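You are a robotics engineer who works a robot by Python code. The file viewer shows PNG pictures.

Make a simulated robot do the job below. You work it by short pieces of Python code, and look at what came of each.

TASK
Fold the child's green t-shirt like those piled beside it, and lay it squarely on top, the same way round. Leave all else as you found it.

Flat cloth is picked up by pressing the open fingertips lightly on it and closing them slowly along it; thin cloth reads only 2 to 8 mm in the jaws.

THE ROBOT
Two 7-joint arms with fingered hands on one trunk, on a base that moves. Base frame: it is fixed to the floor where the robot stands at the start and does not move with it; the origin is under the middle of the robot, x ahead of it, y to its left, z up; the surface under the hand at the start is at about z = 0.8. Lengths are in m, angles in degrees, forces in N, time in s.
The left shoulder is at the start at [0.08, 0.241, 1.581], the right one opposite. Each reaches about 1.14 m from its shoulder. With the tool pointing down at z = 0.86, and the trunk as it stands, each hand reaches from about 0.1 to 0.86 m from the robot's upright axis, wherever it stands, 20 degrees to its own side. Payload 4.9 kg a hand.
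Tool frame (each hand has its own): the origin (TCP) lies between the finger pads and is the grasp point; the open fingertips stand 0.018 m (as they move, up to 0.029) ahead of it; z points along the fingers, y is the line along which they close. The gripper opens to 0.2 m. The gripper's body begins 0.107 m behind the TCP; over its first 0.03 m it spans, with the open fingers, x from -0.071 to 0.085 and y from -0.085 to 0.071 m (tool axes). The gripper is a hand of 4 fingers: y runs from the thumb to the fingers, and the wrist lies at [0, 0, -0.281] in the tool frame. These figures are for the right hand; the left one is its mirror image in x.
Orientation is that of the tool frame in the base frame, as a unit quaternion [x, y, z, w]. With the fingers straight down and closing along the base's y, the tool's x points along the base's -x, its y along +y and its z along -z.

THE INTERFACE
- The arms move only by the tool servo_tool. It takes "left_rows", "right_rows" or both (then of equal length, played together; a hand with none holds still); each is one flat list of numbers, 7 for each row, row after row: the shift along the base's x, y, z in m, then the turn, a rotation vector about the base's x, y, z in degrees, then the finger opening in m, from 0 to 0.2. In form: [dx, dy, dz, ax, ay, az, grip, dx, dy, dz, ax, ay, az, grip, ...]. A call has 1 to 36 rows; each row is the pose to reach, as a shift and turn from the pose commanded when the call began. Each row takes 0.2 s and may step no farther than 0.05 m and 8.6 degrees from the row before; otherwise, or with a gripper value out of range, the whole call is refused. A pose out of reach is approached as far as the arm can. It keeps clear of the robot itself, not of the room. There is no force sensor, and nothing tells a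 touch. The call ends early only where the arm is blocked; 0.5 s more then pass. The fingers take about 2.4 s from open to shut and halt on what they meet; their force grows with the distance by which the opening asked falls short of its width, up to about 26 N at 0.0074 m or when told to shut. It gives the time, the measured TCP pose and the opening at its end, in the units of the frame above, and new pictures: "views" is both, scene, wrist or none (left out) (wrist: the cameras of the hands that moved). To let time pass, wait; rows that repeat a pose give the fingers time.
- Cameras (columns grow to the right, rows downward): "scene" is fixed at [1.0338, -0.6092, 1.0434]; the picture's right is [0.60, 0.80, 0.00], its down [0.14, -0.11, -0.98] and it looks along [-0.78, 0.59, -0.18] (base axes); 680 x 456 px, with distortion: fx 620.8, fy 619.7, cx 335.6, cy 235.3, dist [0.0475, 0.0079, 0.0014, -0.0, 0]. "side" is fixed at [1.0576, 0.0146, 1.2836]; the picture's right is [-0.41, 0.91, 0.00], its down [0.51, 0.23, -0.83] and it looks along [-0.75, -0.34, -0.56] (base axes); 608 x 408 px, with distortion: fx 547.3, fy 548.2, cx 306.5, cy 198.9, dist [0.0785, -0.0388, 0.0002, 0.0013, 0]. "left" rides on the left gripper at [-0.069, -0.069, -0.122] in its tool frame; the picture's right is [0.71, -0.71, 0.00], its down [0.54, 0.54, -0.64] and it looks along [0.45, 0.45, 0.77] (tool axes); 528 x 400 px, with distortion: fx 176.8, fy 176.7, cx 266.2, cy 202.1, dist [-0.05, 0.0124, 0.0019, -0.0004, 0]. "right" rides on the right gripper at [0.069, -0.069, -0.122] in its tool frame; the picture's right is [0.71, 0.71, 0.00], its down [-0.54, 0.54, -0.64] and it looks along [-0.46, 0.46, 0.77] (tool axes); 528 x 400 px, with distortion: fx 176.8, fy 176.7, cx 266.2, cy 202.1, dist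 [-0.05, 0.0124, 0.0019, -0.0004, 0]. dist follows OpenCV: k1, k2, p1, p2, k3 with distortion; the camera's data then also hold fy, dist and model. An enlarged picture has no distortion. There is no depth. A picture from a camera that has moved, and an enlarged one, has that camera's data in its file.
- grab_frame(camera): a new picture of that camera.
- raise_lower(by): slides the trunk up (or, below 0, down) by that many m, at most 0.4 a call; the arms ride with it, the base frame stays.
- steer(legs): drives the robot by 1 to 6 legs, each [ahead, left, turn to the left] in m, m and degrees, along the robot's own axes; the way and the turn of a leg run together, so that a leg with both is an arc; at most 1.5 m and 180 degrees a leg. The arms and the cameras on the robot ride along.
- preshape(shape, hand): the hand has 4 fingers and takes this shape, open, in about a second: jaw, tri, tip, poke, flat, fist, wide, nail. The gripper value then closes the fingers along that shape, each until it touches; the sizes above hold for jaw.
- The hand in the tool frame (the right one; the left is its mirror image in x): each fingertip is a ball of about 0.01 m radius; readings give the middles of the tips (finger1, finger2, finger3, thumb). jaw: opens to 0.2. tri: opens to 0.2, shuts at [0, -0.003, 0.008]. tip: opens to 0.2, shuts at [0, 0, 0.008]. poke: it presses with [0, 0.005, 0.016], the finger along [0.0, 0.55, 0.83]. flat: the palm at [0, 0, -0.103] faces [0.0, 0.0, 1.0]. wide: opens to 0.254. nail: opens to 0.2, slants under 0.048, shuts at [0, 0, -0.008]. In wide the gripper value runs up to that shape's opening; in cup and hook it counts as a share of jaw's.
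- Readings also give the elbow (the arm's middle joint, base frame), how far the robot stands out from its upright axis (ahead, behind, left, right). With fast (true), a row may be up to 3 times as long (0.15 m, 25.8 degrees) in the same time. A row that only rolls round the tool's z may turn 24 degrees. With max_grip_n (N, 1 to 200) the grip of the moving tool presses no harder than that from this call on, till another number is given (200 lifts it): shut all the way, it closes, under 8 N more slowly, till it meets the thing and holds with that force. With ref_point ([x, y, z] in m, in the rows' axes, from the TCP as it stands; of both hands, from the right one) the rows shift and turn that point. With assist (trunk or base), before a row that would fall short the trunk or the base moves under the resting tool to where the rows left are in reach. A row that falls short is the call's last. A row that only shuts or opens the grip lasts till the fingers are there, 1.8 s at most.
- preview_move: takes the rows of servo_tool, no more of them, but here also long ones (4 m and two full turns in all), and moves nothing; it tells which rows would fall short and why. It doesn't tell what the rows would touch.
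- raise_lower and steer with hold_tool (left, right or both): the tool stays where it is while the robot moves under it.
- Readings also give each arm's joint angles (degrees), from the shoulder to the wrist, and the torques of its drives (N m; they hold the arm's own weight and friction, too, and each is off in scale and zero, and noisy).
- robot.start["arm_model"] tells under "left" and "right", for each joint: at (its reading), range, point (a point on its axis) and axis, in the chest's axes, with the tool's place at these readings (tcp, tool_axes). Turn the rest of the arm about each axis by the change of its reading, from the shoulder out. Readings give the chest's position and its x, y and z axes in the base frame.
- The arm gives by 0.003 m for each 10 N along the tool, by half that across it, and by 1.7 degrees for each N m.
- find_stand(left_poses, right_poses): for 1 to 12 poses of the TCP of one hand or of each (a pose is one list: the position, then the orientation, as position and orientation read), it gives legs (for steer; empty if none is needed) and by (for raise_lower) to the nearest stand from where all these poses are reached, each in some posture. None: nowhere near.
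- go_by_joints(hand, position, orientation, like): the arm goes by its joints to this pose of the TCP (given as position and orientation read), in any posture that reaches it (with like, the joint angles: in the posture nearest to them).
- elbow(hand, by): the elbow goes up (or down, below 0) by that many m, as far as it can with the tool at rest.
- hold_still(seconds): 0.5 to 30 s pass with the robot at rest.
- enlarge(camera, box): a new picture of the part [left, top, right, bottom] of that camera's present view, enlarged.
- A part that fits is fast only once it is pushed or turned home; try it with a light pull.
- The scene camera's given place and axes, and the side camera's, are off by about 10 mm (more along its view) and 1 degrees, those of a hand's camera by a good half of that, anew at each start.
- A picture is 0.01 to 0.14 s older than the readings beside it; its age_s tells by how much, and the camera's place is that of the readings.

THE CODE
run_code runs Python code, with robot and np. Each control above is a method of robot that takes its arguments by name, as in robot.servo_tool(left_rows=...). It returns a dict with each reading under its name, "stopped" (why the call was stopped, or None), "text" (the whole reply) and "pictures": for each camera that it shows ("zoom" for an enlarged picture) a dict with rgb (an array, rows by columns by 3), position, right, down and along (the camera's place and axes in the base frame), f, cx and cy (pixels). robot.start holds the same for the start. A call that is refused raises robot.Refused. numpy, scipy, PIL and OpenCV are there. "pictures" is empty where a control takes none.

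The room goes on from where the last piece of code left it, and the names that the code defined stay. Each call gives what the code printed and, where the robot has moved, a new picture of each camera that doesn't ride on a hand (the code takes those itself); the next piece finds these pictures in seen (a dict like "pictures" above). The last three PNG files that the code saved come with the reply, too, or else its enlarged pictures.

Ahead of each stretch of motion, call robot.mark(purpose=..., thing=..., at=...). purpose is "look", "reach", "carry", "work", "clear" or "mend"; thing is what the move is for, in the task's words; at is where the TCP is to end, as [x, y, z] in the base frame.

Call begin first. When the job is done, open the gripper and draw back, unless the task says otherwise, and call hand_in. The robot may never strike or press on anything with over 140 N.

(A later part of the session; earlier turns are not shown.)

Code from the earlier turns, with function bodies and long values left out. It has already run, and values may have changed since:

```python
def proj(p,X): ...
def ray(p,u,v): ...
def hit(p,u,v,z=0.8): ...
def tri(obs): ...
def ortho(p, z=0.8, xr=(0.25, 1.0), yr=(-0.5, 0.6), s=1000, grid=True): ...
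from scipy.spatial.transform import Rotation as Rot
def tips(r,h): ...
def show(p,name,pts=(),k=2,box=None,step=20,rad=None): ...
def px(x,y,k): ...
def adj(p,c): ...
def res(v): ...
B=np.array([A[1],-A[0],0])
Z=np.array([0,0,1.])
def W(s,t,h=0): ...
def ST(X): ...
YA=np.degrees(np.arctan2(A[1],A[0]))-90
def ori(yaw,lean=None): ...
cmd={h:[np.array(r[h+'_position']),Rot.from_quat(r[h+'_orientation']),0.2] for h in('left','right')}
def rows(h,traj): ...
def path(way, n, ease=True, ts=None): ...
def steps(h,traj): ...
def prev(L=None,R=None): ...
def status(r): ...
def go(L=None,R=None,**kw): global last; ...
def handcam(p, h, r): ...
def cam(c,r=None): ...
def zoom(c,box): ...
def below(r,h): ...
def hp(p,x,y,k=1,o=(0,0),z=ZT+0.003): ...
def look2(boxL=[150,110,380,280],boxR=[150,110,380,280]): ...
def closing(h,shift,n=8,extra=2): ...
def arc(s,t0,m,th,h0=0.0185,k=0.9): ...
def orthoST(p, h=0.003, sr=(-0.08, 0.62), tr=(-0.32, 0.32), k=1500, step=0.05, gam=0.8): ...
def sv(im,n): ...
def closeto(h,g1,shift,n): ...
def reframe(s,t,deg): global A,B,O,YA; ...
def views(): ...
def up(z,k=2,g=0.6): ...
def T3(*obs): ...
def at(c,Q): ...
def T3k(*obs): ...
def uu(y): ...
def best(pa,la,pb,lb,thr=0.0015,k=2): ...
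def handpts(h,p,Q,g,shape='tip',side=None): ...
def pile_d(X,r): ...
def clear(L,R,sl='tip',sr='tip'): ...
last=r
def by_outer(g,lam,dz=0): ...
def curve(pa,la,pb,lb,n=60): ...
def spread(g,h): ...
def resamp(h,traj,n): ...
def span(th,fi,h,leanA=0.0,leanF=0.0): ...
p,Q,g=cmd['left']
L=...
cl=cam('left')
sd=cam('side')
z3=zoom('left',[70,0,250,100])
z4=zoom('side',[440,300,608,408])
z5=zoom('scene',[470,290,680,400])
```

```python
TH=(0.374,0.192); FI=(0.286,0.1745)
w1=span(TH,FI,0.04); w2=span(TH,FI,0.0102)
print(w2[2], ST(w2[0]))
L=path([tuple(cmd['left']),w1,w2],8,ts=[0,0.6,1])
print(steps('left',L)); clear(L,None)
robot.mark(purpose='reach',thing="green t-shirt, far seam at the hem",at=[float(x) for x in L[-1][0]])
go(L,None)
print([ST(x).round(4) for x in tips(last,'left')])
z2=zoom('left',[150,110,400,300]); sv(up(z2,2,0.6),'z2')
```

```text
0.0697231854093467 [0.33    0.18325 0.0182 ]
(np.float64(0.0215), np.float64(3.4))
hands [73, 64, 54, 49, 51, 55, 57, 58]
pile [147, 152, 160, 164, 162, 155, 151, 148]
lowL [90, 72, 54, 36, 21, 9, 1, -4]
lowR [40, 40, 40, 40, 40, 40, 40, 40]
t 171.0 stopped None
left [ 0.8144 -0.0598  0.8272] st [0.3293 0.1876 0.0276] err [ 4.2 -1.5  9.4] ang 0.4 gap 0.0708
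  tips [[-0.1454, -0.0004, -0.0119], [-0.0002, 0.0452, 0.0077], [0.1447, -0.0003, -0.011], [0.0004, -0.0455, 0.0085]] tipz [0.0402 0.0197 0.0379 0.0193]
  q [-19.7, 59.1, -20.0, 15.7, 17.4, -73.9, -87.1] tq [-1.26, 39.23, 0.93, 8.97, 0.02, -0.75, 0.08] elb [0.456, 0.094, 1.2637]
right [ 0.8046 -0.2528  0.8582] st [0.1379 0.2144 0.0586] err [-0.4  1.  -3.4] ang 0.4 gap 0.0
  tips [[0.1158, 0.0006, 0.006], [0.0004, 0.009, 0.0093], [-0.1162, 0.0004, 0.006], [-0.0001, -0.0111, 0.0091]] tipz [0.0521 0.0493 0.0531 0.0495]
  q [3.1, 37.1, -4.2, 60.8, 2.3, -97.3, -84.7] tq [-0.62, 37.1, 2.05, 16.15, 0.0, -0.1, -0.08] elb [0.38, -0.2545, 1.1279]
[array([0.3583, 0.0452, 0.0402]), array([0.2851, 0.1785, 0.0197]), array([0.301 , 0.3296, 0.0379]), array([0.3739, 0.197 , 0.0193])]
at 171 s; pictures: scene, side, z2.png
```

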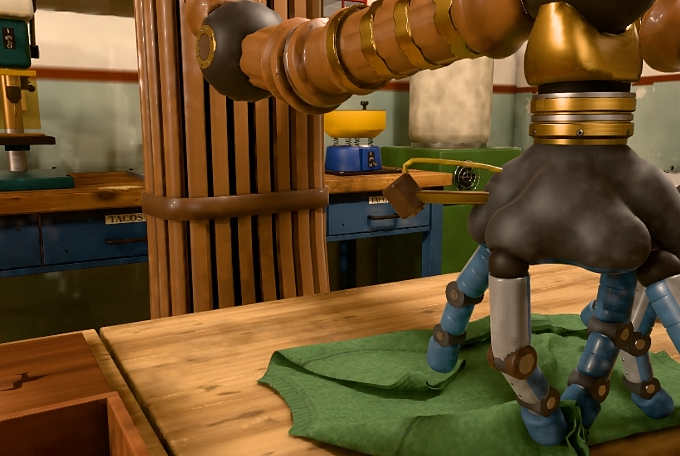

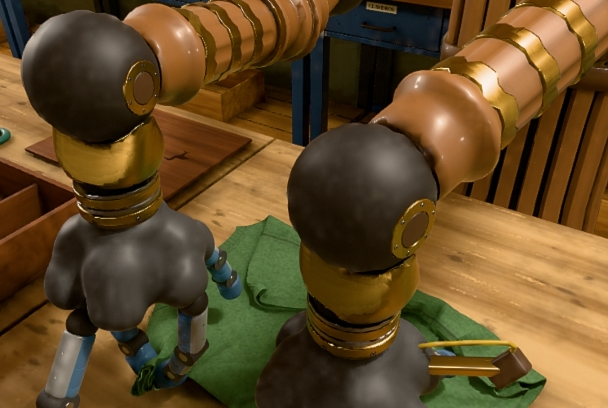

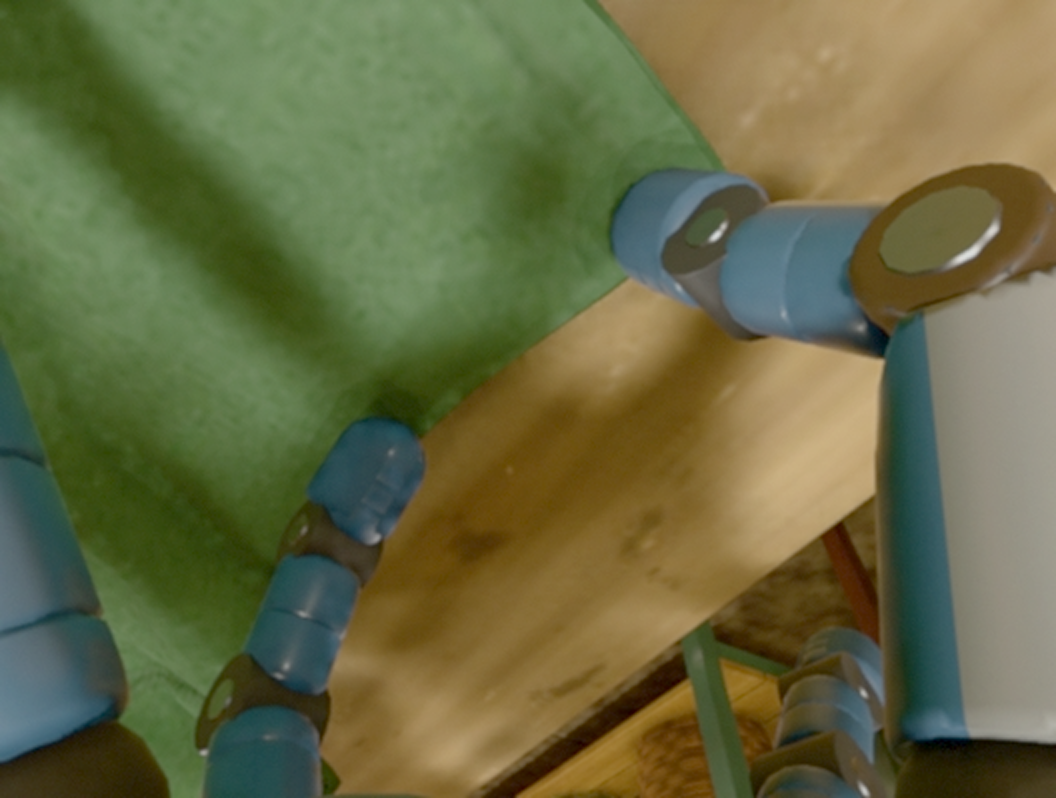

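```python
print([k for k in last.keys()])
print(last['text'])
prev([tuple(cmd['left'])],None)
```

```text
['stopped', 'text', 'time', 'left_position', 'left_orientation', 'left_finger_gap', 'left_shape', 'left_fingertips', 'left_joint angles', 'left_joint torques', 'left_elbow', 'left hand out of reach, approached as far as the arm can', 'right_position', 'right_orientation', 'right_finger_gap', 'right_shape', 'right_fingertips', 'right_joint angles', 'right_joint torques', 'right_elbow', "left joints allow a turn about the tool's z of", 'trunk travel left (down, up)', 'robot x, y, heading', 'stands out', 'chest position', 'chest axes', 'pictures']
time: 171.0
left_position: [0.8144, -0.0598, 0.8272]
left_orientation: [0.981, -0.193, -0.002, -0.003]
left_finger_gap: 0.0708
left_shape: tip
left_fingertips: [[-0.1454, -0.0004, -0.0119], [-0.0002, 0.0452, 0.0077], [0.1447, -0.0003, -0.011], [0.0004, -0.0455, 0.0085]]
left_joint angles: [-19.7, 59.1, -20.0, 15.7, 17.4, -73.9, -87.1]
left_joint torques: [-1.26, 39.23, 0.93, 8.97, 0.02, -0.75, 0.08]
left_elbow: [0.456, 0.094, 1.2637]
left hand out of reach, approached as far as the arm can: row 7 (row 7: the arm is stretched; short by 0.009 m and 0.0 degrees)
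right_position: [0.8046, -0.2528, 0.8582]
right_orientation: [0.041, 0.999, -0.002, 0.002]
right_finger_gap: 0.0
right_shape: tip
right_fingertips: [[0.1158, 0.0006, 0.006], [0.0004, 0.009, 0.0093], [-0.1162, 0.0004, 0.006], [-0.0001, -0.0111, 0.0091]]
right_joint angles: [3.1, 37.1, -4.2, 60.8, 2.3, -97.3, -84.7]
right_joint torques: [-0.62, 37.1, 2.05, 16.15, 0.0, -0.1, -0.08]
right_elbow: [0.38, -0.2545, 1.1279]
left joints allow a turn about the tool's z of: [80.0, -260.0]
trunk travel left (down, up): [-0.479, 0.361]
robot x, y, heading: [-0.001, 0.0018, -0.0]
stands out: [0.964, 0.3, 0.339, 0.34]
chest position: [0.008, -0.0016, 1.4602]
chest axes: [[1.0, 0.0, -0.0057], [0.0, 1.0, 0.0012], [0.0057, -0.0012, 1.0]]
every row is in reach
left fingertips at the last pose, as now bent (base frame): [[0.676, -0.004, 0.841], [0.793, -0.101, 0.821], [0.943, -0.113, 0.84], [0.827, -0.017, 0.821]]
at 171 s; pictures: scene, side
```

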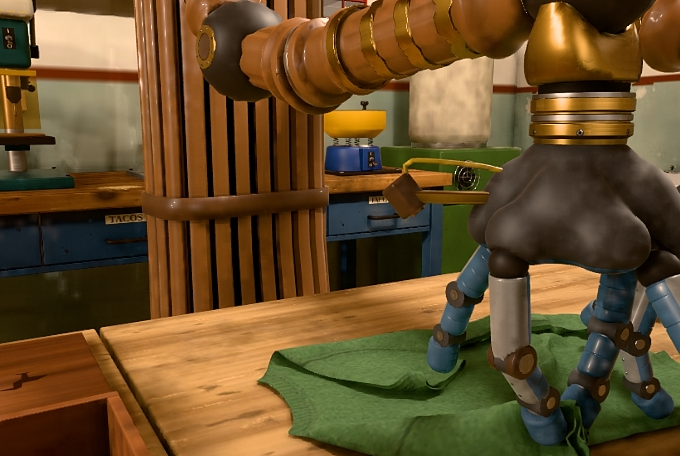

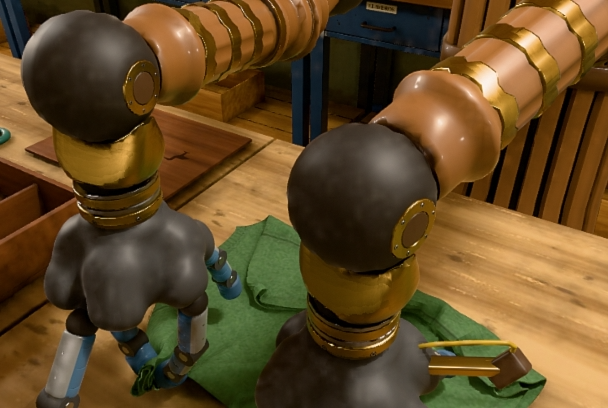

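```python
r=robot.raise_lower(by=-0.05,hold_tool='both'); last=r
status(r); print(r['chest position'])
```

```text
t 172.5 stopped None
left [ 0.8119 -0.0596  0.8299] st [0.329  0.1851 0.0303] err [ 1.7 -1.3 12.1] ang 0.4 gap 0.0708
  tips [[-0.1454, -0.0004, -0.0119], [-0.0002, 0.0452, 0.0077], [0.1447, -0.0003, -0.011], [0.0004, -0.0455, 0.0085]] tipz [0.0429 0.0224 0.0406 0.022 ]
  q [-16.4, 51.9, -18.6, 37.9, 14.1, -88.3, -84.6] tq [-1.72, 38.82, 2.2, 9.84, 0.1, -0.63, 0.0] elb [0.4372, 0.1209, 1.1644]
right [ 0.805  -0.2529  0.8579] st [0.1379 0.2148 0.0583] err [ 0.   0.9 -3.7] ang 0.4 gap 0.0
  tips [[0.1158, 0.0006, 0.006], [0.0004, 0.009, 0.0093], [-0.1162, 0.0004, 0.006], [-0.0001, -0.0111, 0.0091]] tipz [0.0516 0.049  0.053  0.0492]
  q [3.2, 37.8, -4.2, 66.5, 2.4, -103.6, -84.6] tq [0.13, 37.18, 1.9, 16.39, -0.04, -0.03, -0.06] elb [0.3876, -0.2568, 1.0807]
[0.0088, -0.0019, 1.4115]
at 172 s; pictures: scene, side
```

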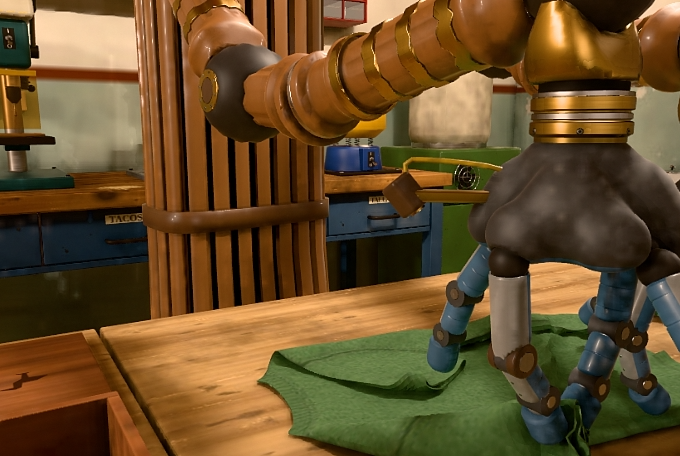

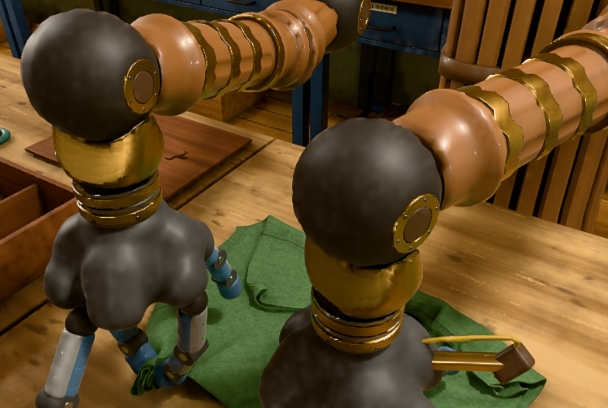

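```python
import re
def cmdpose(h):
    t=robot.preview_move(**{h+'_rows':[0,0,0,0,0,0,float(cmd[h][2])]})['text']
    X=np.array(eval(re.search(r'base frame\): (\[\[.*\]\])',t).group(1)))
    Tl=np.array(last[h+'_fingertips'])
    Rr,_=Rot.align_vectors(X-X.mean(0),Tl-Tl.mean(0))
    return X.mean(0)-Rr.apply(Tl.mean(0)),Rr
for h in('left','right'):
    p_,Q_=cmdpose(h); print(h,ST(p_).round(4),ST(cmd[h][0]).round(4),np.degrees((Q_*cmd[h][1].inv()).as_rotvec()).round(2))
```

```text
left [0.3296 0.1839 0.0287] [0.33   0.1833 0.0182] [ 0.6  -0.01 -0.04]
right [0.1373 0.2139 0.0588] [0.137 0.215 0.062] [ 1.04 -0.33 -0.02]
at 172 s; pictures: scene, side
```

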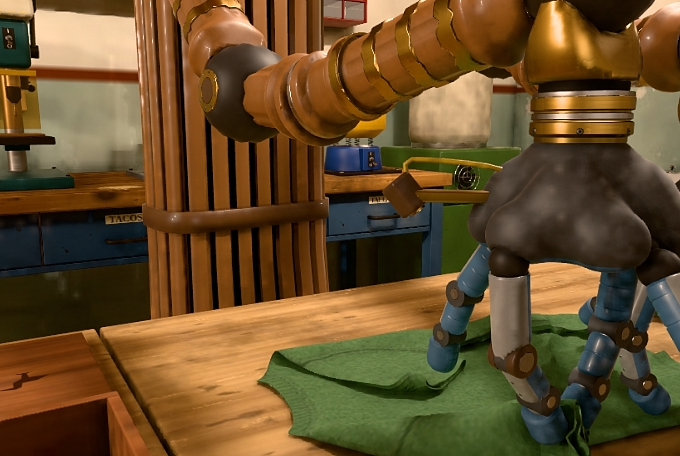

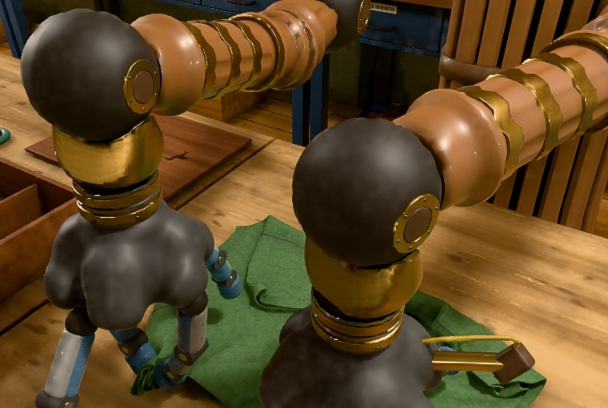

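```python
cmd['left'][0]=W(0.330,0.1845,0.0328)
w2=span((0.374,0.1905),(0.286,0.173),0.0100)
L=path([tuple(cmd['left']),w2],3)
go(L,None)
print([ST(x).round(4) for x in tips(last,'left')])
```

```text
t 173.5 stopped None
left [ 0.8103 -0.0593  0.8184] st [0.329  0.1835 0.0188] err [ 1.6 -1.3  0.8] ang 0.5 gap 0.0707
  tips [[-0.1438, -0.0005, -0.0113], [0.0, 0.04, 0.0053], [0.1402, -0.0006, -0.008], [0.0002, -0.0404, 0.0056]] tipz [0.03   0.0132 0.0269 0.0135]
  q [-16.7, 51.9, -18.6, 36.1, 14.1, -86.5, -84.8] tq [-2.16, 30.21, 1.18, 5.75, 0.37, -0.62, 0.04] elb [0.4384, 0.1186, 1.1668]
right [ 0.8045 -0.2528  0.8576] st [0.1379 0.2143 0.058 ] err [-0.5  1.  -4. ] ang 0.4 gap 0.0
  tips [[0.1158, 0.0006, 0.006], [0.0002, 0.0084, 0.0094], [-0.1162, 0.0004, 0.006], [-0.0001, -0.0111, 0.0091]] tipz [0.0513 0.0486 0.0527 0.0489]
  q [3.2, 37.9, -4.2, 66.1, 2.4, -103.4, -84.6] tq [-0.72, 37.48, 2.38, 16.11, -0.02, -0.1, -0.03] elb [0.3899, -0.2535, 1.0849]
[array([0.3578, 0.0426, 0.03  ]), array([0.2899, 0.1756, 0.0132]), array([0.3019, 0.3211, 0.0269]), array([0.3686, 0.1917, 0.0135])]
at 174 s; pictures: scene, side
```

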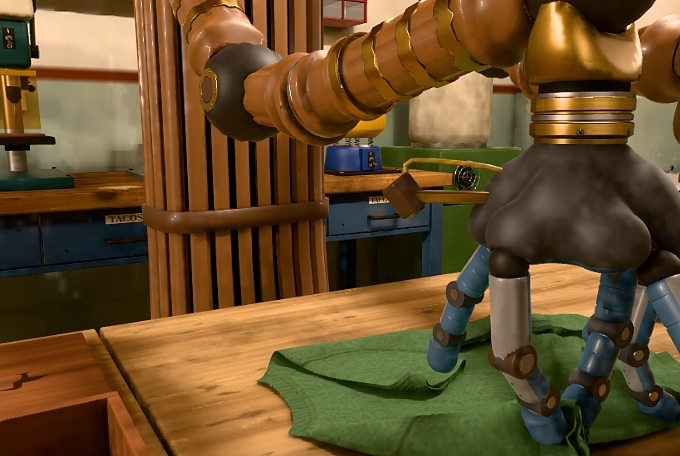

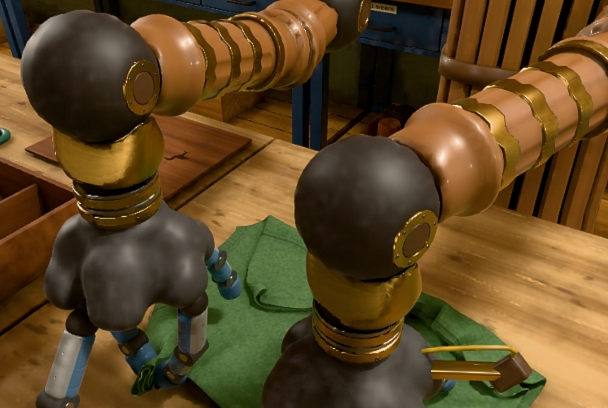

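```python
L=closeto('left',0.024,0.004*uu(11)+0.0008*Z,7)
go(L,None)
print([ST(x).round(4) for x in tips(last,'left')])
z2=zoom('left',[150,110,400,300]); sv(up(z2,2,0.6),'z2')
z5=zoom('scene',[560,330,680,450]); sv(up(z5,2,0.6),'z5')
```

```text
t 176.9 stopped None
left [ 0.81   -0.054   0.8147] st [0.3342 0.1822 0.0151] err [-0.2  0.3 -3.7] ang 0.4 gap 0.0237
  tips [[-0.1321, -0.0005, -0.0033], [-0.0004, 0.0082, -0.0003], [0.133, -0.0001, -0.0027], [0.0006, -0.0117, 0.0023]] tipz [0.0191 0.0154 0.0171 0.0129]
  q [-16.2, 51.4, -18.6, 36.9, 14.1, -86.8, -85.0] tq [-0.88, 36.84, 1.47, 9.12, 0.01, -0.86, 0.03] elb [0.4353, 0.1224, 1.1669]
right [ 0.8048 -0.2527  0.8577] st [0.1381 0.2146 0.0581] err [-0.2  1.1 -3.9] ang 0.4 gap 0.0
  tips [[0.1158, 0.0006, 0.006], [0.0002, 0.0084, 0.0094], [-0.1162, 0.0004, 0.006], [-0.0001, -0.0111, 0.0091]] tipz [0.0514 0.0487 0.0528 0.049 ]
  q [3.2, 37.8, -4.2, 66.4, 2.4, -103.6, -84.6] tq [0.04, 35.9, 2.12, 16.36, -0.17, -0.01, -0.06] elb [0.3855, -0.2551, 1.0839]
[array([0.3607, 0.0528, 0.0191]), array([0.3262, 0.1802, 0.0154]), array([0.308 , 0.3126, 0.0171]), array([0.3455, 0.1851, 0.0129])]
at 178 s; pictures: scene, side, z2.png, z5.png
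```

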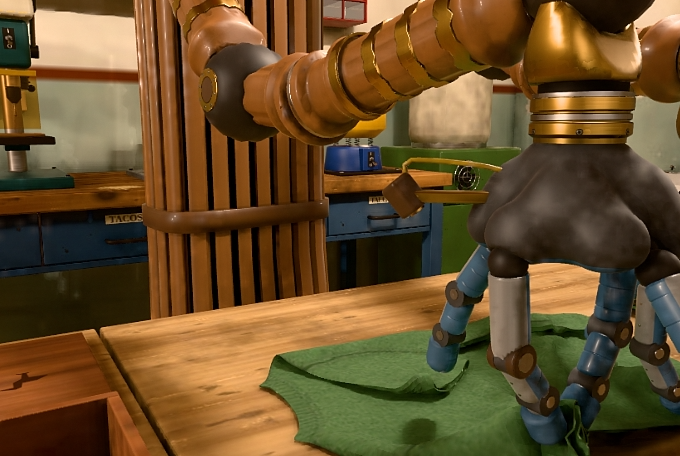

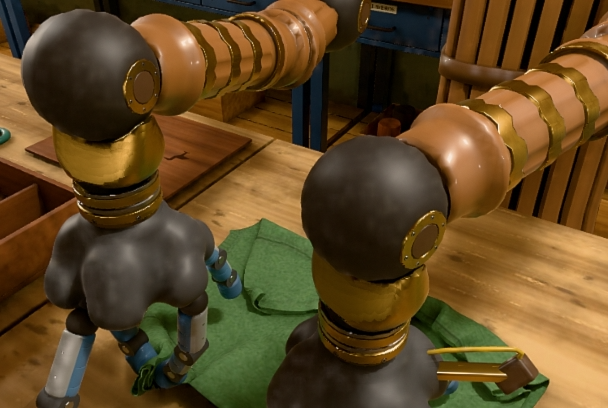

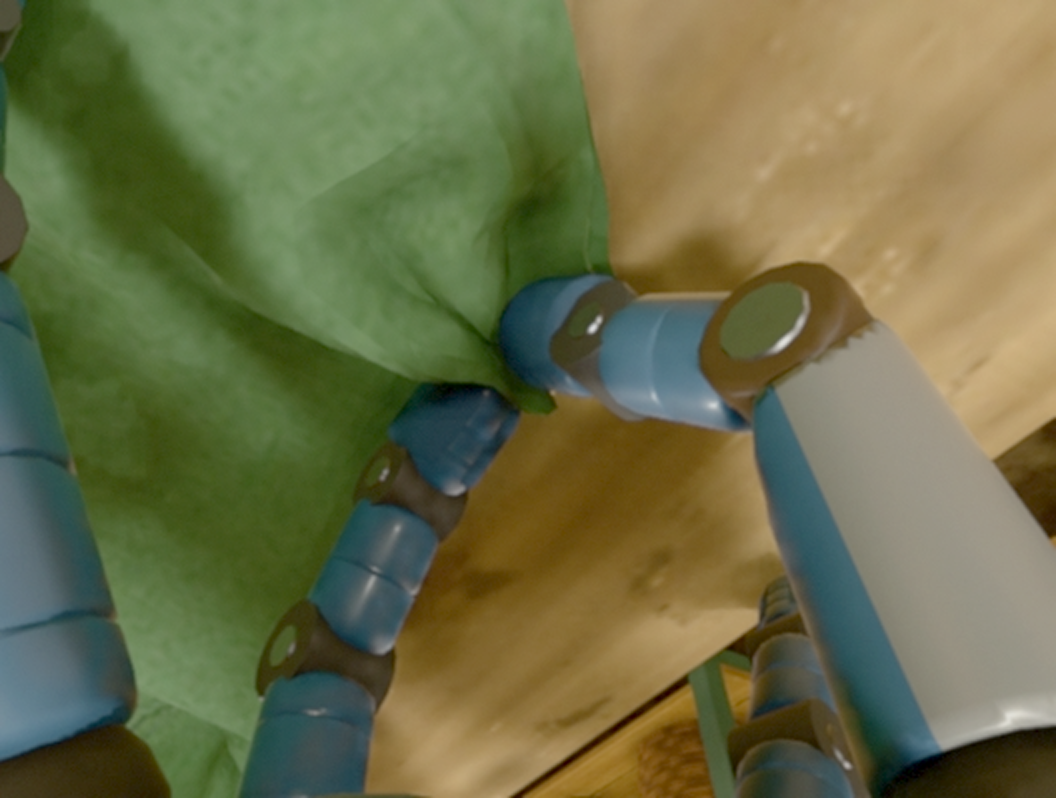

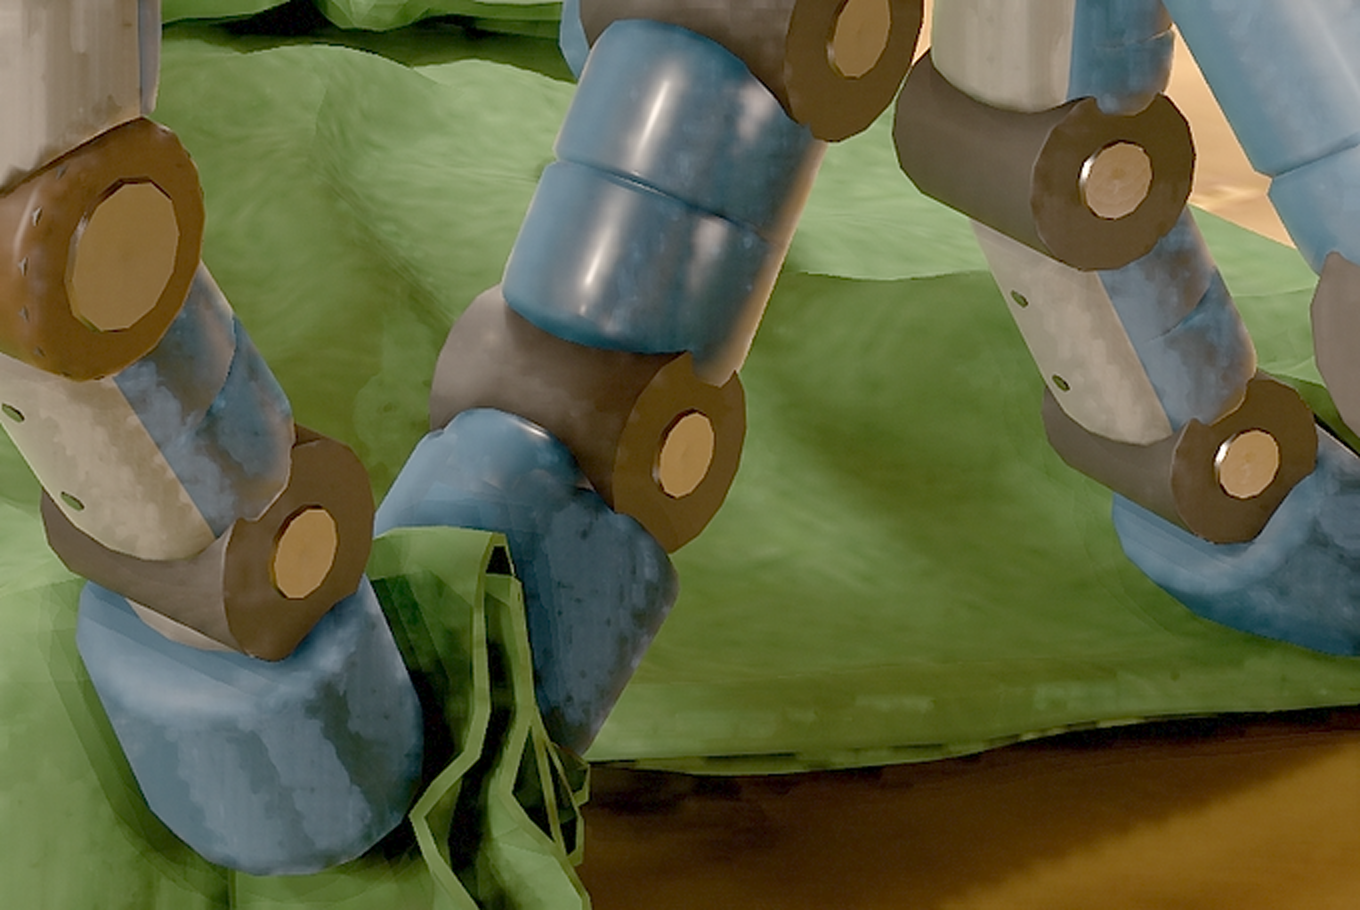

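```python
p,Q,g=cmd['left']
go([(p,Q,0.012),(p+0.001*Z,Q,0.0)],None)
p,Q,g=cmd['left']; pr,Qr,gr=cmd['right']
L=path([(p,Q,0),(W(0.336,0.181,0.04),Q,0),(W(0.342,0.168,0.066),ori(YA-188,-B*6),0)],5)
R=path([(pr,Qr,0),(W(0.139,0.205,0.085),Qr,0),(W(0.142,0.185,0.105),ori(YA+6,-B*5),0)],5)
print(steps('left',L),steps('right',R)); clear(L,R)
robot.mark(purpose='work',thing="green t-shirt, far side fold",at=[float(x) for x in L[-1][0]])
go(L,R)
z2=zoom('left',[130,60,420,300]); sv(up(z2,2,0.6),'z2')
z5=zoom('scene',[480,280,680,440]); sv(up(z5,2,0.6),'z5')
```

```text
t 179.2 stopped None
left [ 0.8109 -0.0533  0.8163] st [0.335  0.183  0.0167] err [ 0.7  1.  -3.1] ang 0.4 gap 0.0171
  tips [[-0.1212, 0.0002, 0.0041], [0.0011, 0.0097, 0.0038], [0.1222, -0.0001, 0.0028], [0.0003, -0.0098, 0.0046]] tipz [0.0132 0.0128 0.0133 0.0121]
  q [-16.2, 51.4, -18.6, 37.1, 14.1, -86.9, -85.0] tq [-0.68, 35.18, 1.68, 8.91, -0.01, -0.77, 0.04] elb [0.4353, 0.1224, 1.1669]
right [ 0.8048 -0.2529  0.8575] st [0.1379 0.2146 0.0579] err [-0.2  0.9 -4.1] ang 0.4 gap 0.0
  tips [[0.1158, 0.0006, 0.006], [0.0002, 0.0084, 0.0094], [-0.1162, 0.0004, 0.006], [-0.0001, -0.0111, 0.0091]] tipz [0.0514 0.0485 0.0524 0.0488]
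  q [3.2, 37.8, -4.2, 66.3, 2.4, -103.6, -84.6] tq [-0.58, 36.26, 2.1, 16.49, -0.06, -0.2, -0.02] elb [0.3887, -0.2541, 1.0851]
(np.float64(0.0123), np.float64(2.6)) (np.float64(0.0128), np.float64(2.1))
hands [67, 66, 67, 67, 67]
pile [150, 156, 160, 161, 161]
lowL [8, 20, 29, 34, 36]
lowR [48, 59, 70, 74, 76]
t 181.1 stopped None
left [ 0.7983 -0.044   0.8601] st [0.3418 0.1688 0.0605] err [ 0.8 -0.4 -5.5] ang 0.2 gap 0.0161
  tips [[-0.1143, 0.0002, 0.0058], [-0.0001, 0.0098, 0.0039], [0.1162, -0.0005, 0.0059], [0.0003, -0.0098, 0.0046]] tipz [0.0429 0.0565 0.0666 0.0561]
  q [-12.4, 42.2, -19.2, 60.5, 11.1, -95.0, -80.0] tq [-1.43, 35.9, 2.73, 10.47, -0.05, -0.49, 0.0] elb [0.3989, 0.1582, 1.1069]
right [ 0.776  -0.2435  0.9024] st [0.1417 0.1846 0.1028] err [-0.5 -0.3 -2.2] ang 0.4 gap 0.0
  tips [[0.1158, 0.0006, 0.006], [0.0002, 0.0084, 0.0094], [-0.1162, 0.0004, 0.006], [-0.0001, -0.0111, 0.0091]] tipz [0.0861 0.0933 0.1076 0.0939]
  q [3.0, 31.8, -5.0, 82.7, 1.5, -108.9, -83.4] tq [0.12, 34.01, 2.37, 15.88, -0.09, -0.04, -0.04] elb [0.3504, -0.2497, 1.051]
at 181 s; pictures: scene, side, z2.png, z5.png
```

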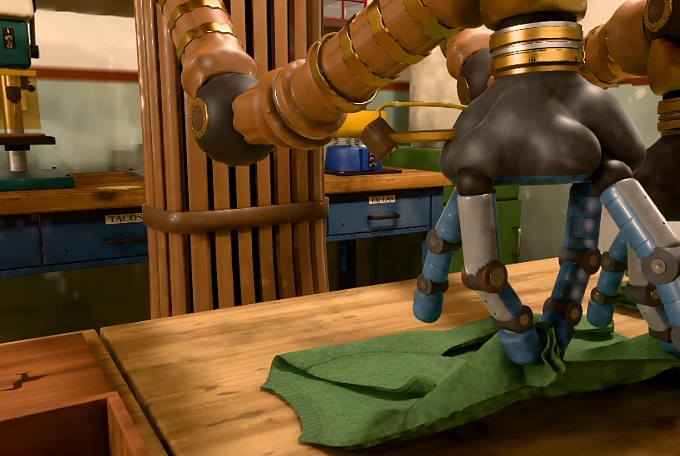

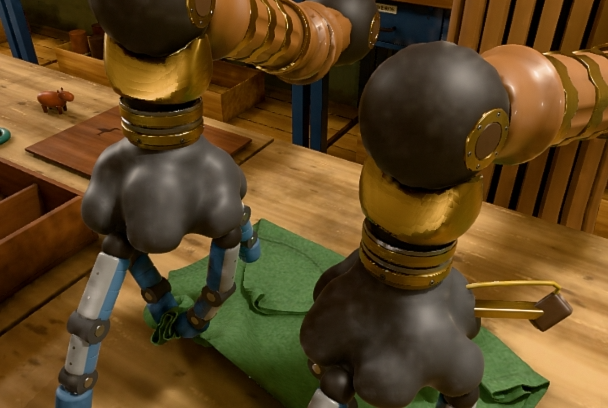

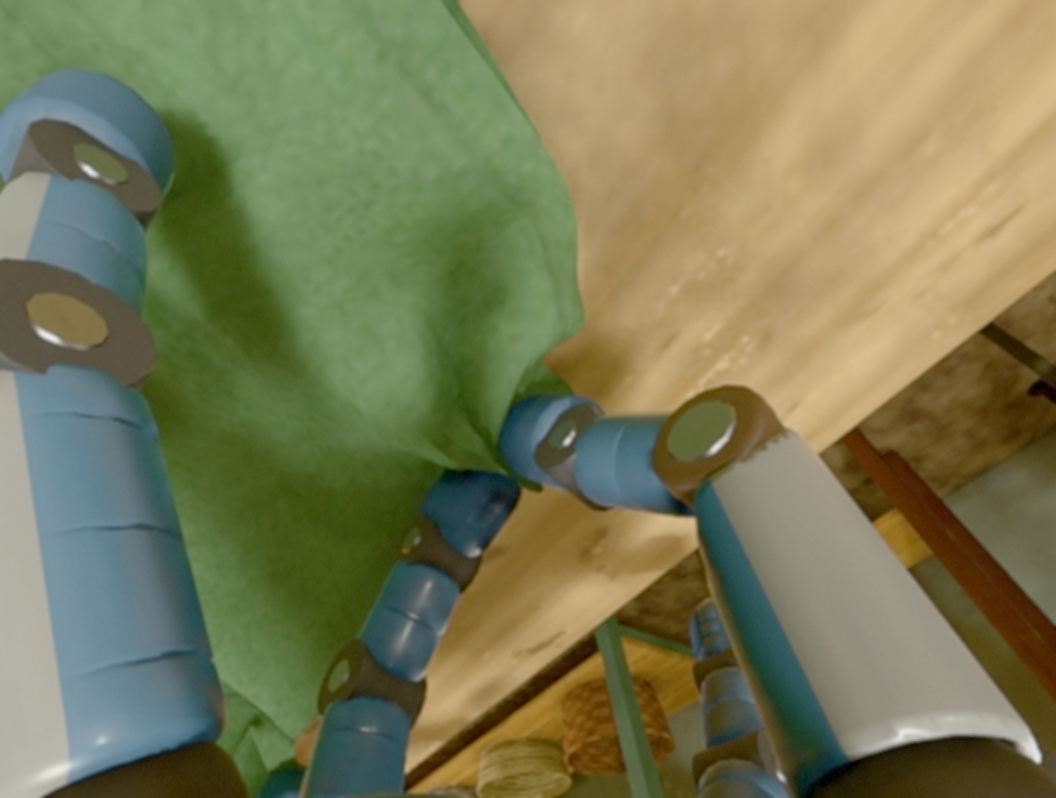

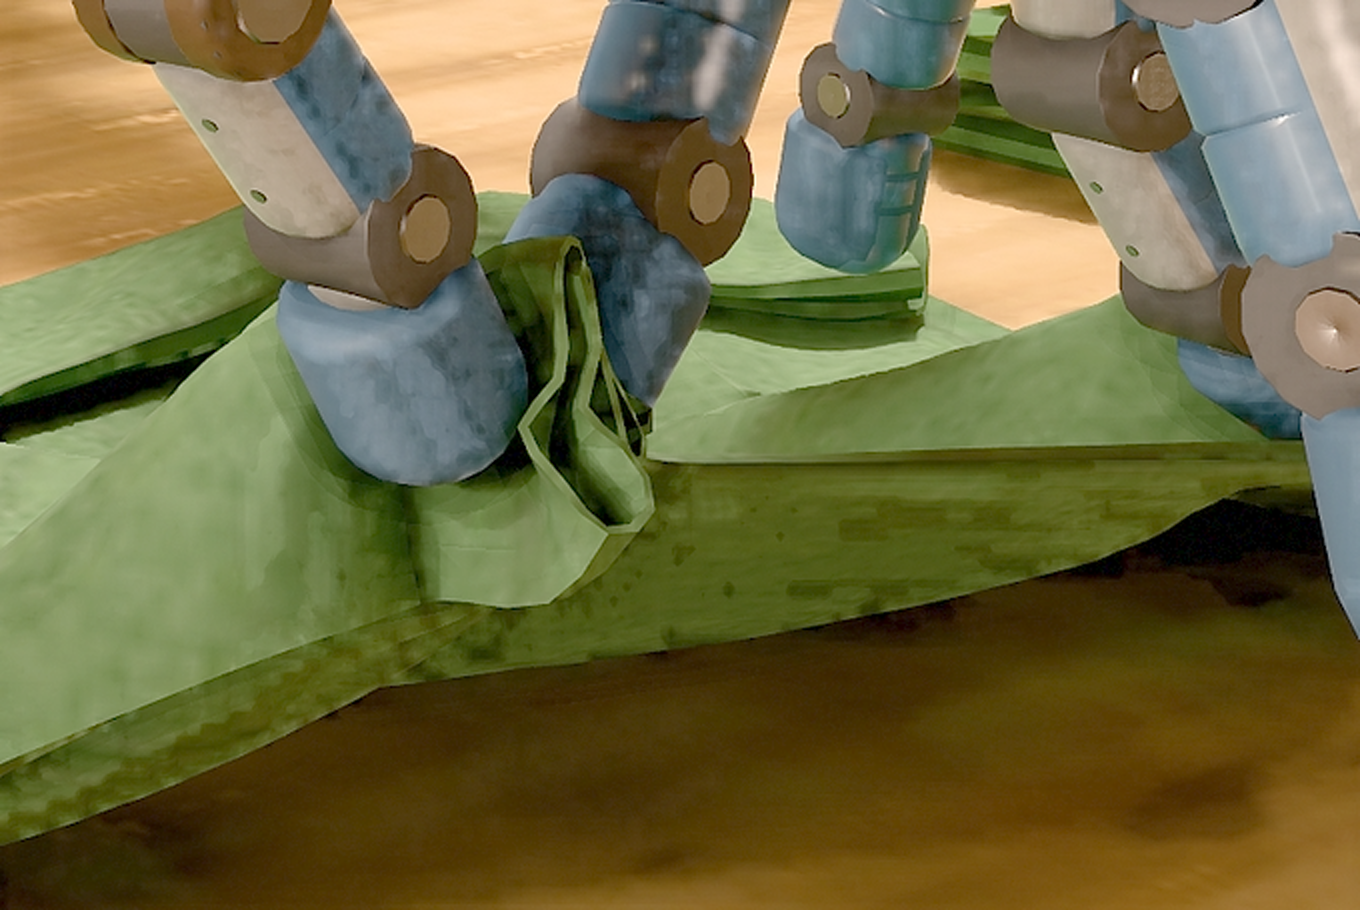

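```python
def wp(s,t,h,yaw,lean,g=0):
    Q=ori(yaw,lean); return (at(W(s,t,h),Q),Q,g)
L=path([tuple(cmd['left']),wp(0.350,0.135,0.070,YA-187,-B*11),wp(0.358,0.105,0.072,YA-186,-B*15),wp(0.364,0.082,0.068,YA-185,-B*15)],10,ts=[0,0.35,0.7,1])
R=path([tuple(cmd['right']),wp(0.148,0.135,0.090,YA+3,-B*8),wp(0.151,0.088,0.078,YA+1,-B*9),wp(0.153,0.050,0.060,YA,-B*9)],10,ts=[0,0.35,0.7,1])
print(steps('left',L),steps('right',R)); clear(L,R); prev(L,R)
```

```text
(np.float64(0.0116), np.float64(1.6)) (np.float64(0.0174), np.float64(1.3))
hands [66, 65, 65, 65, 66, 67, 68, 69, 71, 72]
pile [161, 159, 155, 151, 146, 142, 137, 133, 130, 127]
lowL [37, 38, 38, 37, 35, 33, 31, 30, 29, 27]
lowR [74, 71, 67, 63, 58, 53, 47, 41, 36, 31]
every row is in reach
left fingertips at the last pose, as now bent (base frame): [[0.609, 0.025, 0.836], [0.713, -0.015, 0.867], [0.824, -0.037, 0.895], [0.718, 0.004, 0.868]]
right fingertips at the last pose, as now bent (base frame): [[0.533, -0.185, 0.84], [0.647, -0.197, 0.855], [0.758, -0.228, 0.877], [0.643, -0.217, 0.855]]
at 181 s; pictures: scene, side
```

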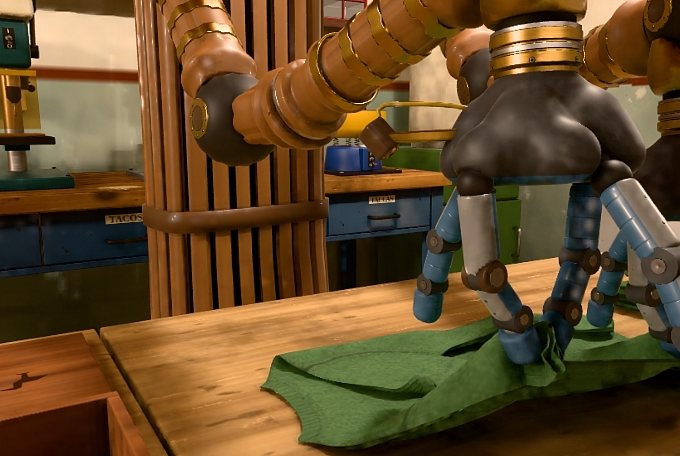

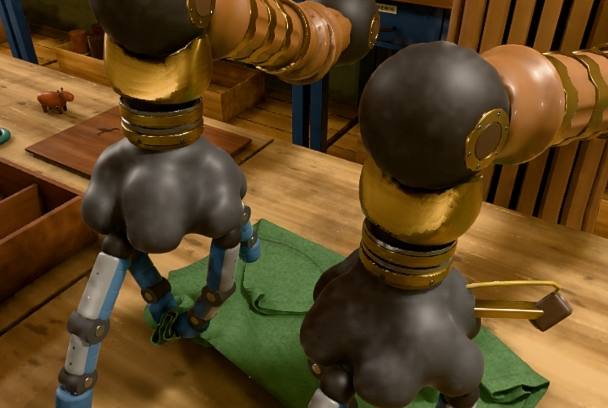

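```python
robot.mark(purpose='work',thing="green t-shirt, far side fold",at=[float(x) for x in L[-1][0]])
go(L,R)
z2=zoom('left',[130,60,420,300]); sv(up(z2,2,0.6),'z2')
z5=zoom('scene',[440,270,680,440]); sv(up(z5,2,0.6),'z5')
sd=cam('side'); sv(orthoST(sd,h=0.008,sr=(-0.08,0.55),tr=(-0.16,0.22)),'o1')
```

```text
t 184.0 stopped None
left [ 0.7132 -0.0056  0.871 ] st [0.3634 0.078  0.0714] err [-2.  -0.2 -4.3] ang 0.3 gap 0.0161
  tips [[-0.1143, 0.0002, 0.0058], [-0.0001, 0.0098, 0.0039], [0.1162, -0.0005, 0.0059], [0.0003, -0.0098, 0.0046]] tipz [0.0366 0.0674 0.0953 0.0673]
  q [-6.7, 23.9, -21.2, 91.4, 4.2, -99.2, -77.6] tq [-0.69, 27.11, 2.49, 10.25, -0.49, -0.36, 0.05] elb [0.2946, 0.1981, 1.0152]
right [ 0.6453 -0.2051  0.8645] st [0.1547 0.049  0.0649] err [ 0.6  1.6 -3. ] ang 0.2 gap 0.0
  tips [[0.1158, 0.0006, 0.006], [0.0009, 0.0094, 0.0091], [-0.1162, 0.0004, 0.006], [-0.0001, -0.0111, 0.0091]] tipz [0.0409 0.0558 0.0771 0.0559]
  q [0.5, 12.4, -6.1, 106.1, -1.4, -109.6, -74.2] tq [0.26, 23.54, 2.72, 15.56, -0.37, -0.09, -0.11] elb [0.2163, -0.2387, 0.9862]
at 184 s; pictures: scene, side, z2.png, z5.png, o1.png
```

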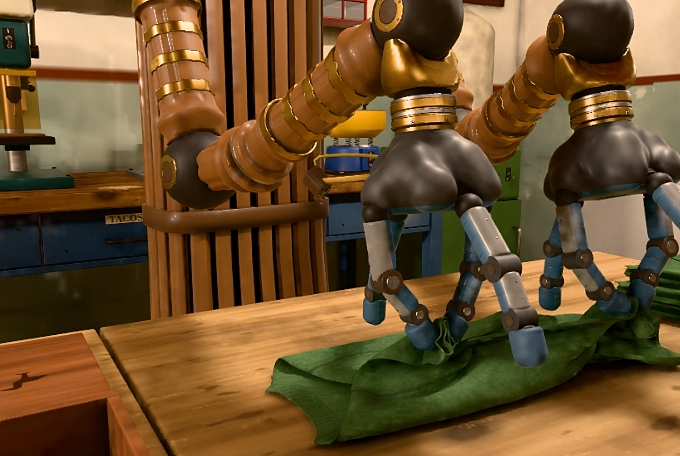

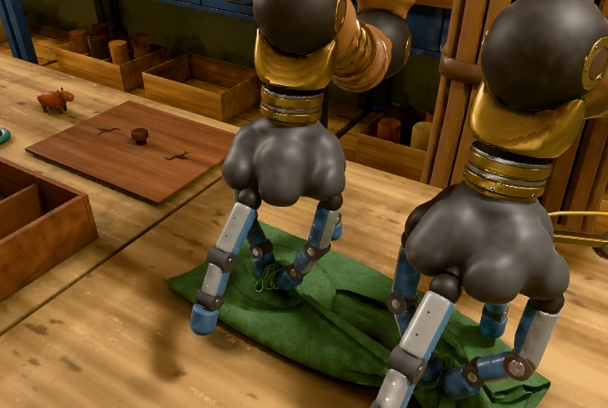

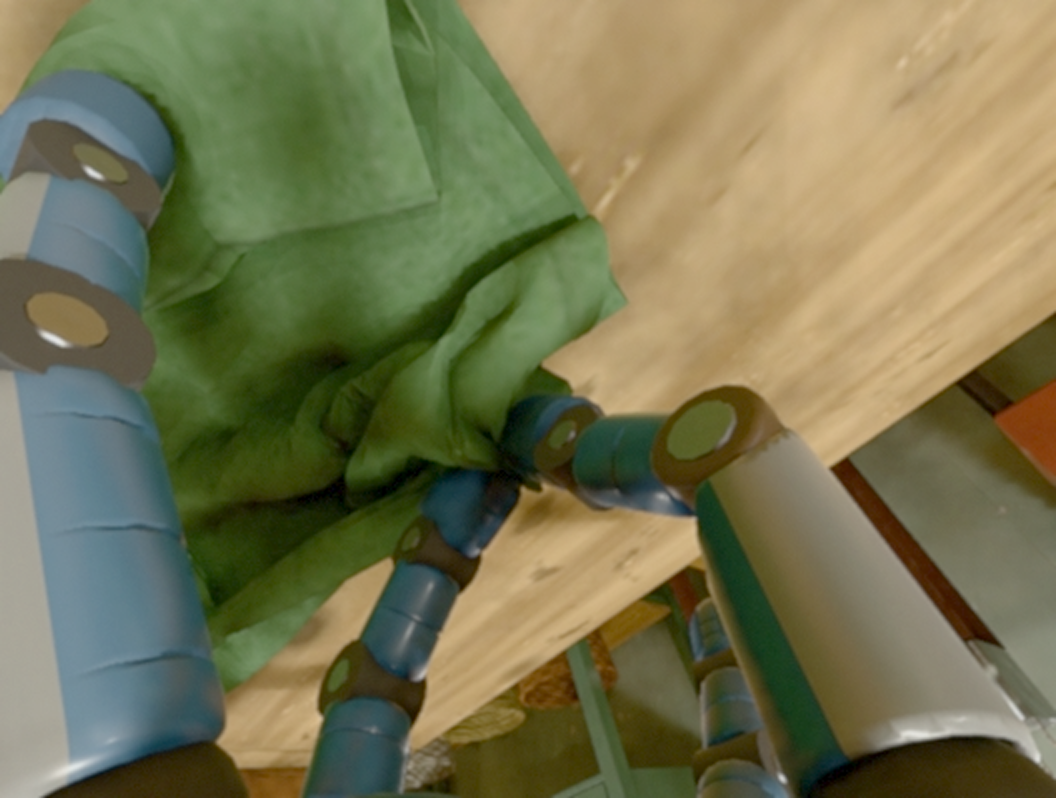

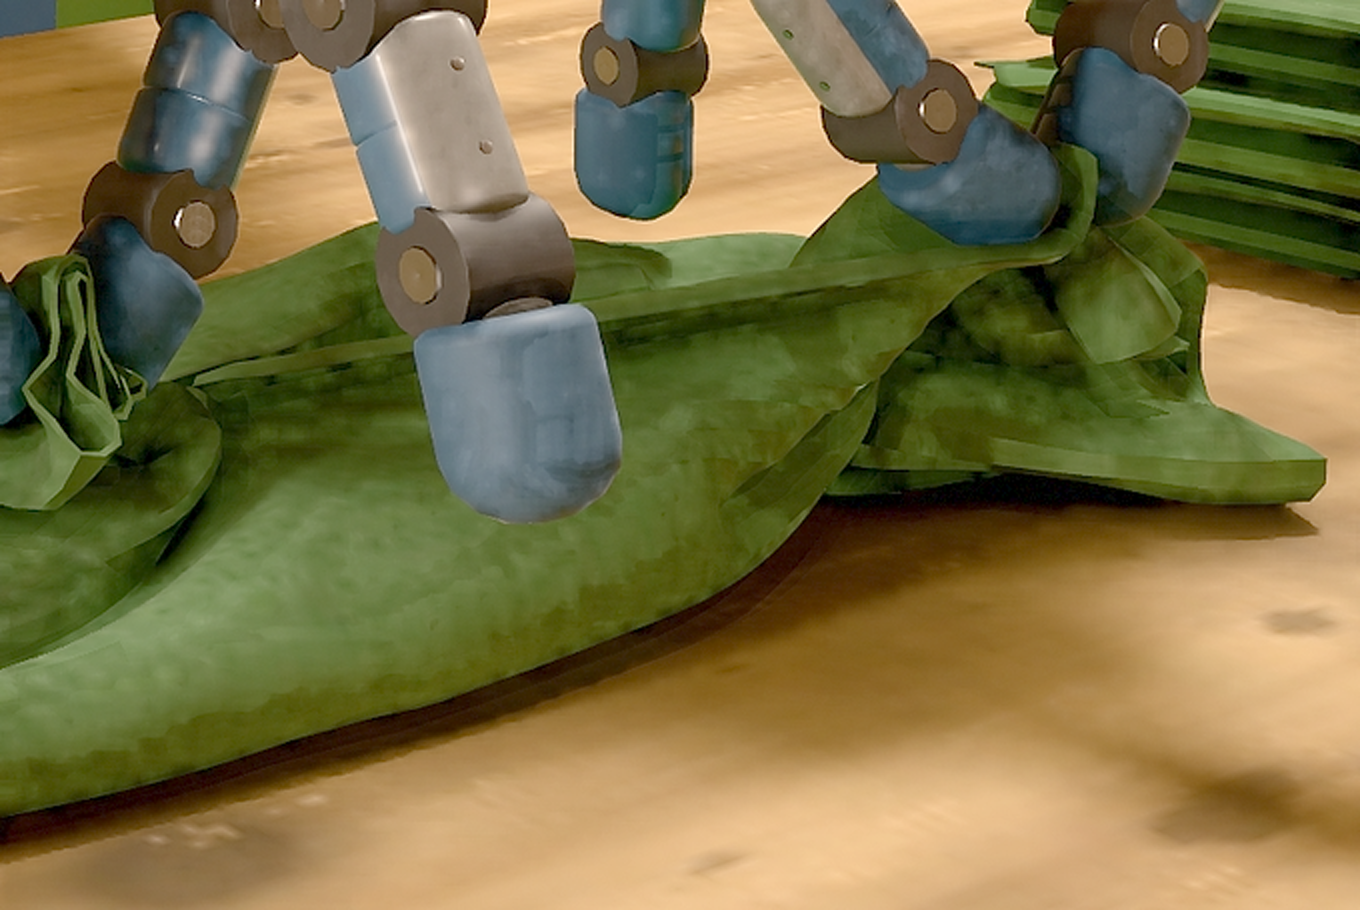

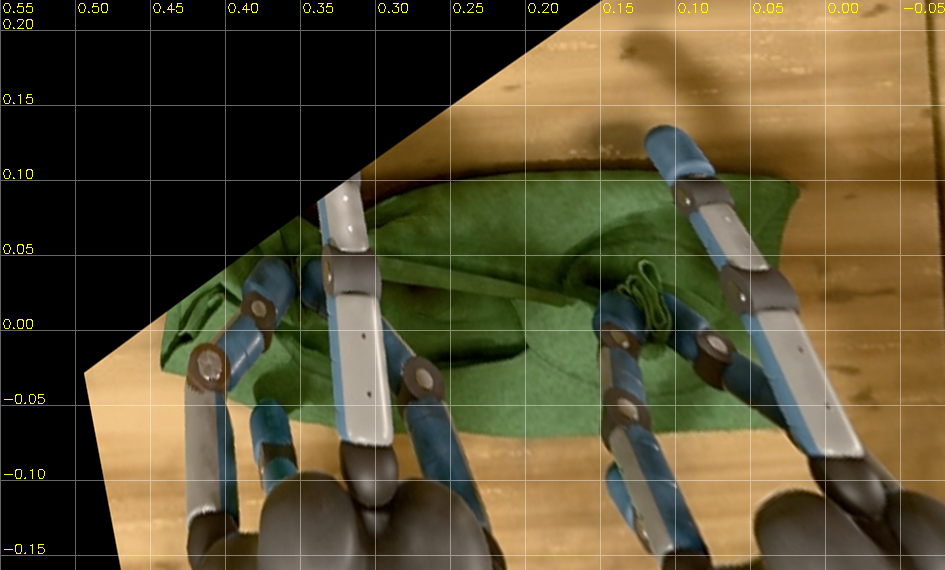

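```python
L=path([tuple(cmd['left']),wp(0.366,0.064,0.062,YA-185,-B*14)],3)
p,Q,g=L[-1]
L+=[(p,Q,0.03),(p-0.004*B,Q,0.055),(p-0.008*B+0.003*Z,Q,0.07)]
print(steps('left',L)); clear(L,None)
robot.mark(purpose='clear',thing="green t-shirt, far hem flap",at=[float(x) for x in L[-1][0]])
go(L,None)
z2=zoom('left',[130,60,420,300]); sv(up(z2,2,0.6),'z2')
z5=zoom('scene',[480,280,680,410]); sv(up(z5,2,0.6),'z5')
```

```text
(np.float64(0.0077), np.float64(0.4))
hands [72, 73, 73, 66, 60, 56]
pile [125, 121, 119, 113, 106, 101]
lowL [26, 25, 23, 33, 33, 36]
lowR [31, 31, 31, 31, 31, 31]
t 186.7 stopped None
left [0.6893 0.0021 0.8687] st [0.3665 0.0531 0.0691] err [-0.8  0.7 -3.7] ang 0.3 gap 0.0672
  tips [[-0.146, -0.0001, -0.0133], [-0.0004, 0.0436, 0.0077], [0.1455, -0.0003, -0.0132], [0.0, -0.0443, 0.0082]] tipz [0.0473 0.0606 0.1165 0.0621]
  q [-6.2, 21.3, -21.4, 94.9, 3.8, -101.3, -77.8] tq [-1.54, 25.36, 1.75, 9.94, 0.01, -0.33, 0.03] elb [0.2739, 0.2045, 1.0084]
right [ 0.645  -0.2053  0.8646] st [0.1545 0.0487 0.065 ] err [ 0.3  1.4 -2.9] ang 0.2 gap 0.0
  tips [[0.1158, 0.0006, 0.006], [0.0009, 0.0094, 0.0091], [-0.1162, 0.0004, 0.006], [-0.0001, -0.0111, 0.0091]] tipz [0.041  0.0559 0.0772 0.056 ]
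  q [0.5, 12.5, -6.1, 106.1, -1.4, -109.6, -74.3] tq [0.08, 24.13, 1.86, 15.31, -0.12, 0.28, -0.04] elb [0.2163, -0.2387, 0.9862]
at 187 s; pictures: scene, side, z2.png, z5.png
```

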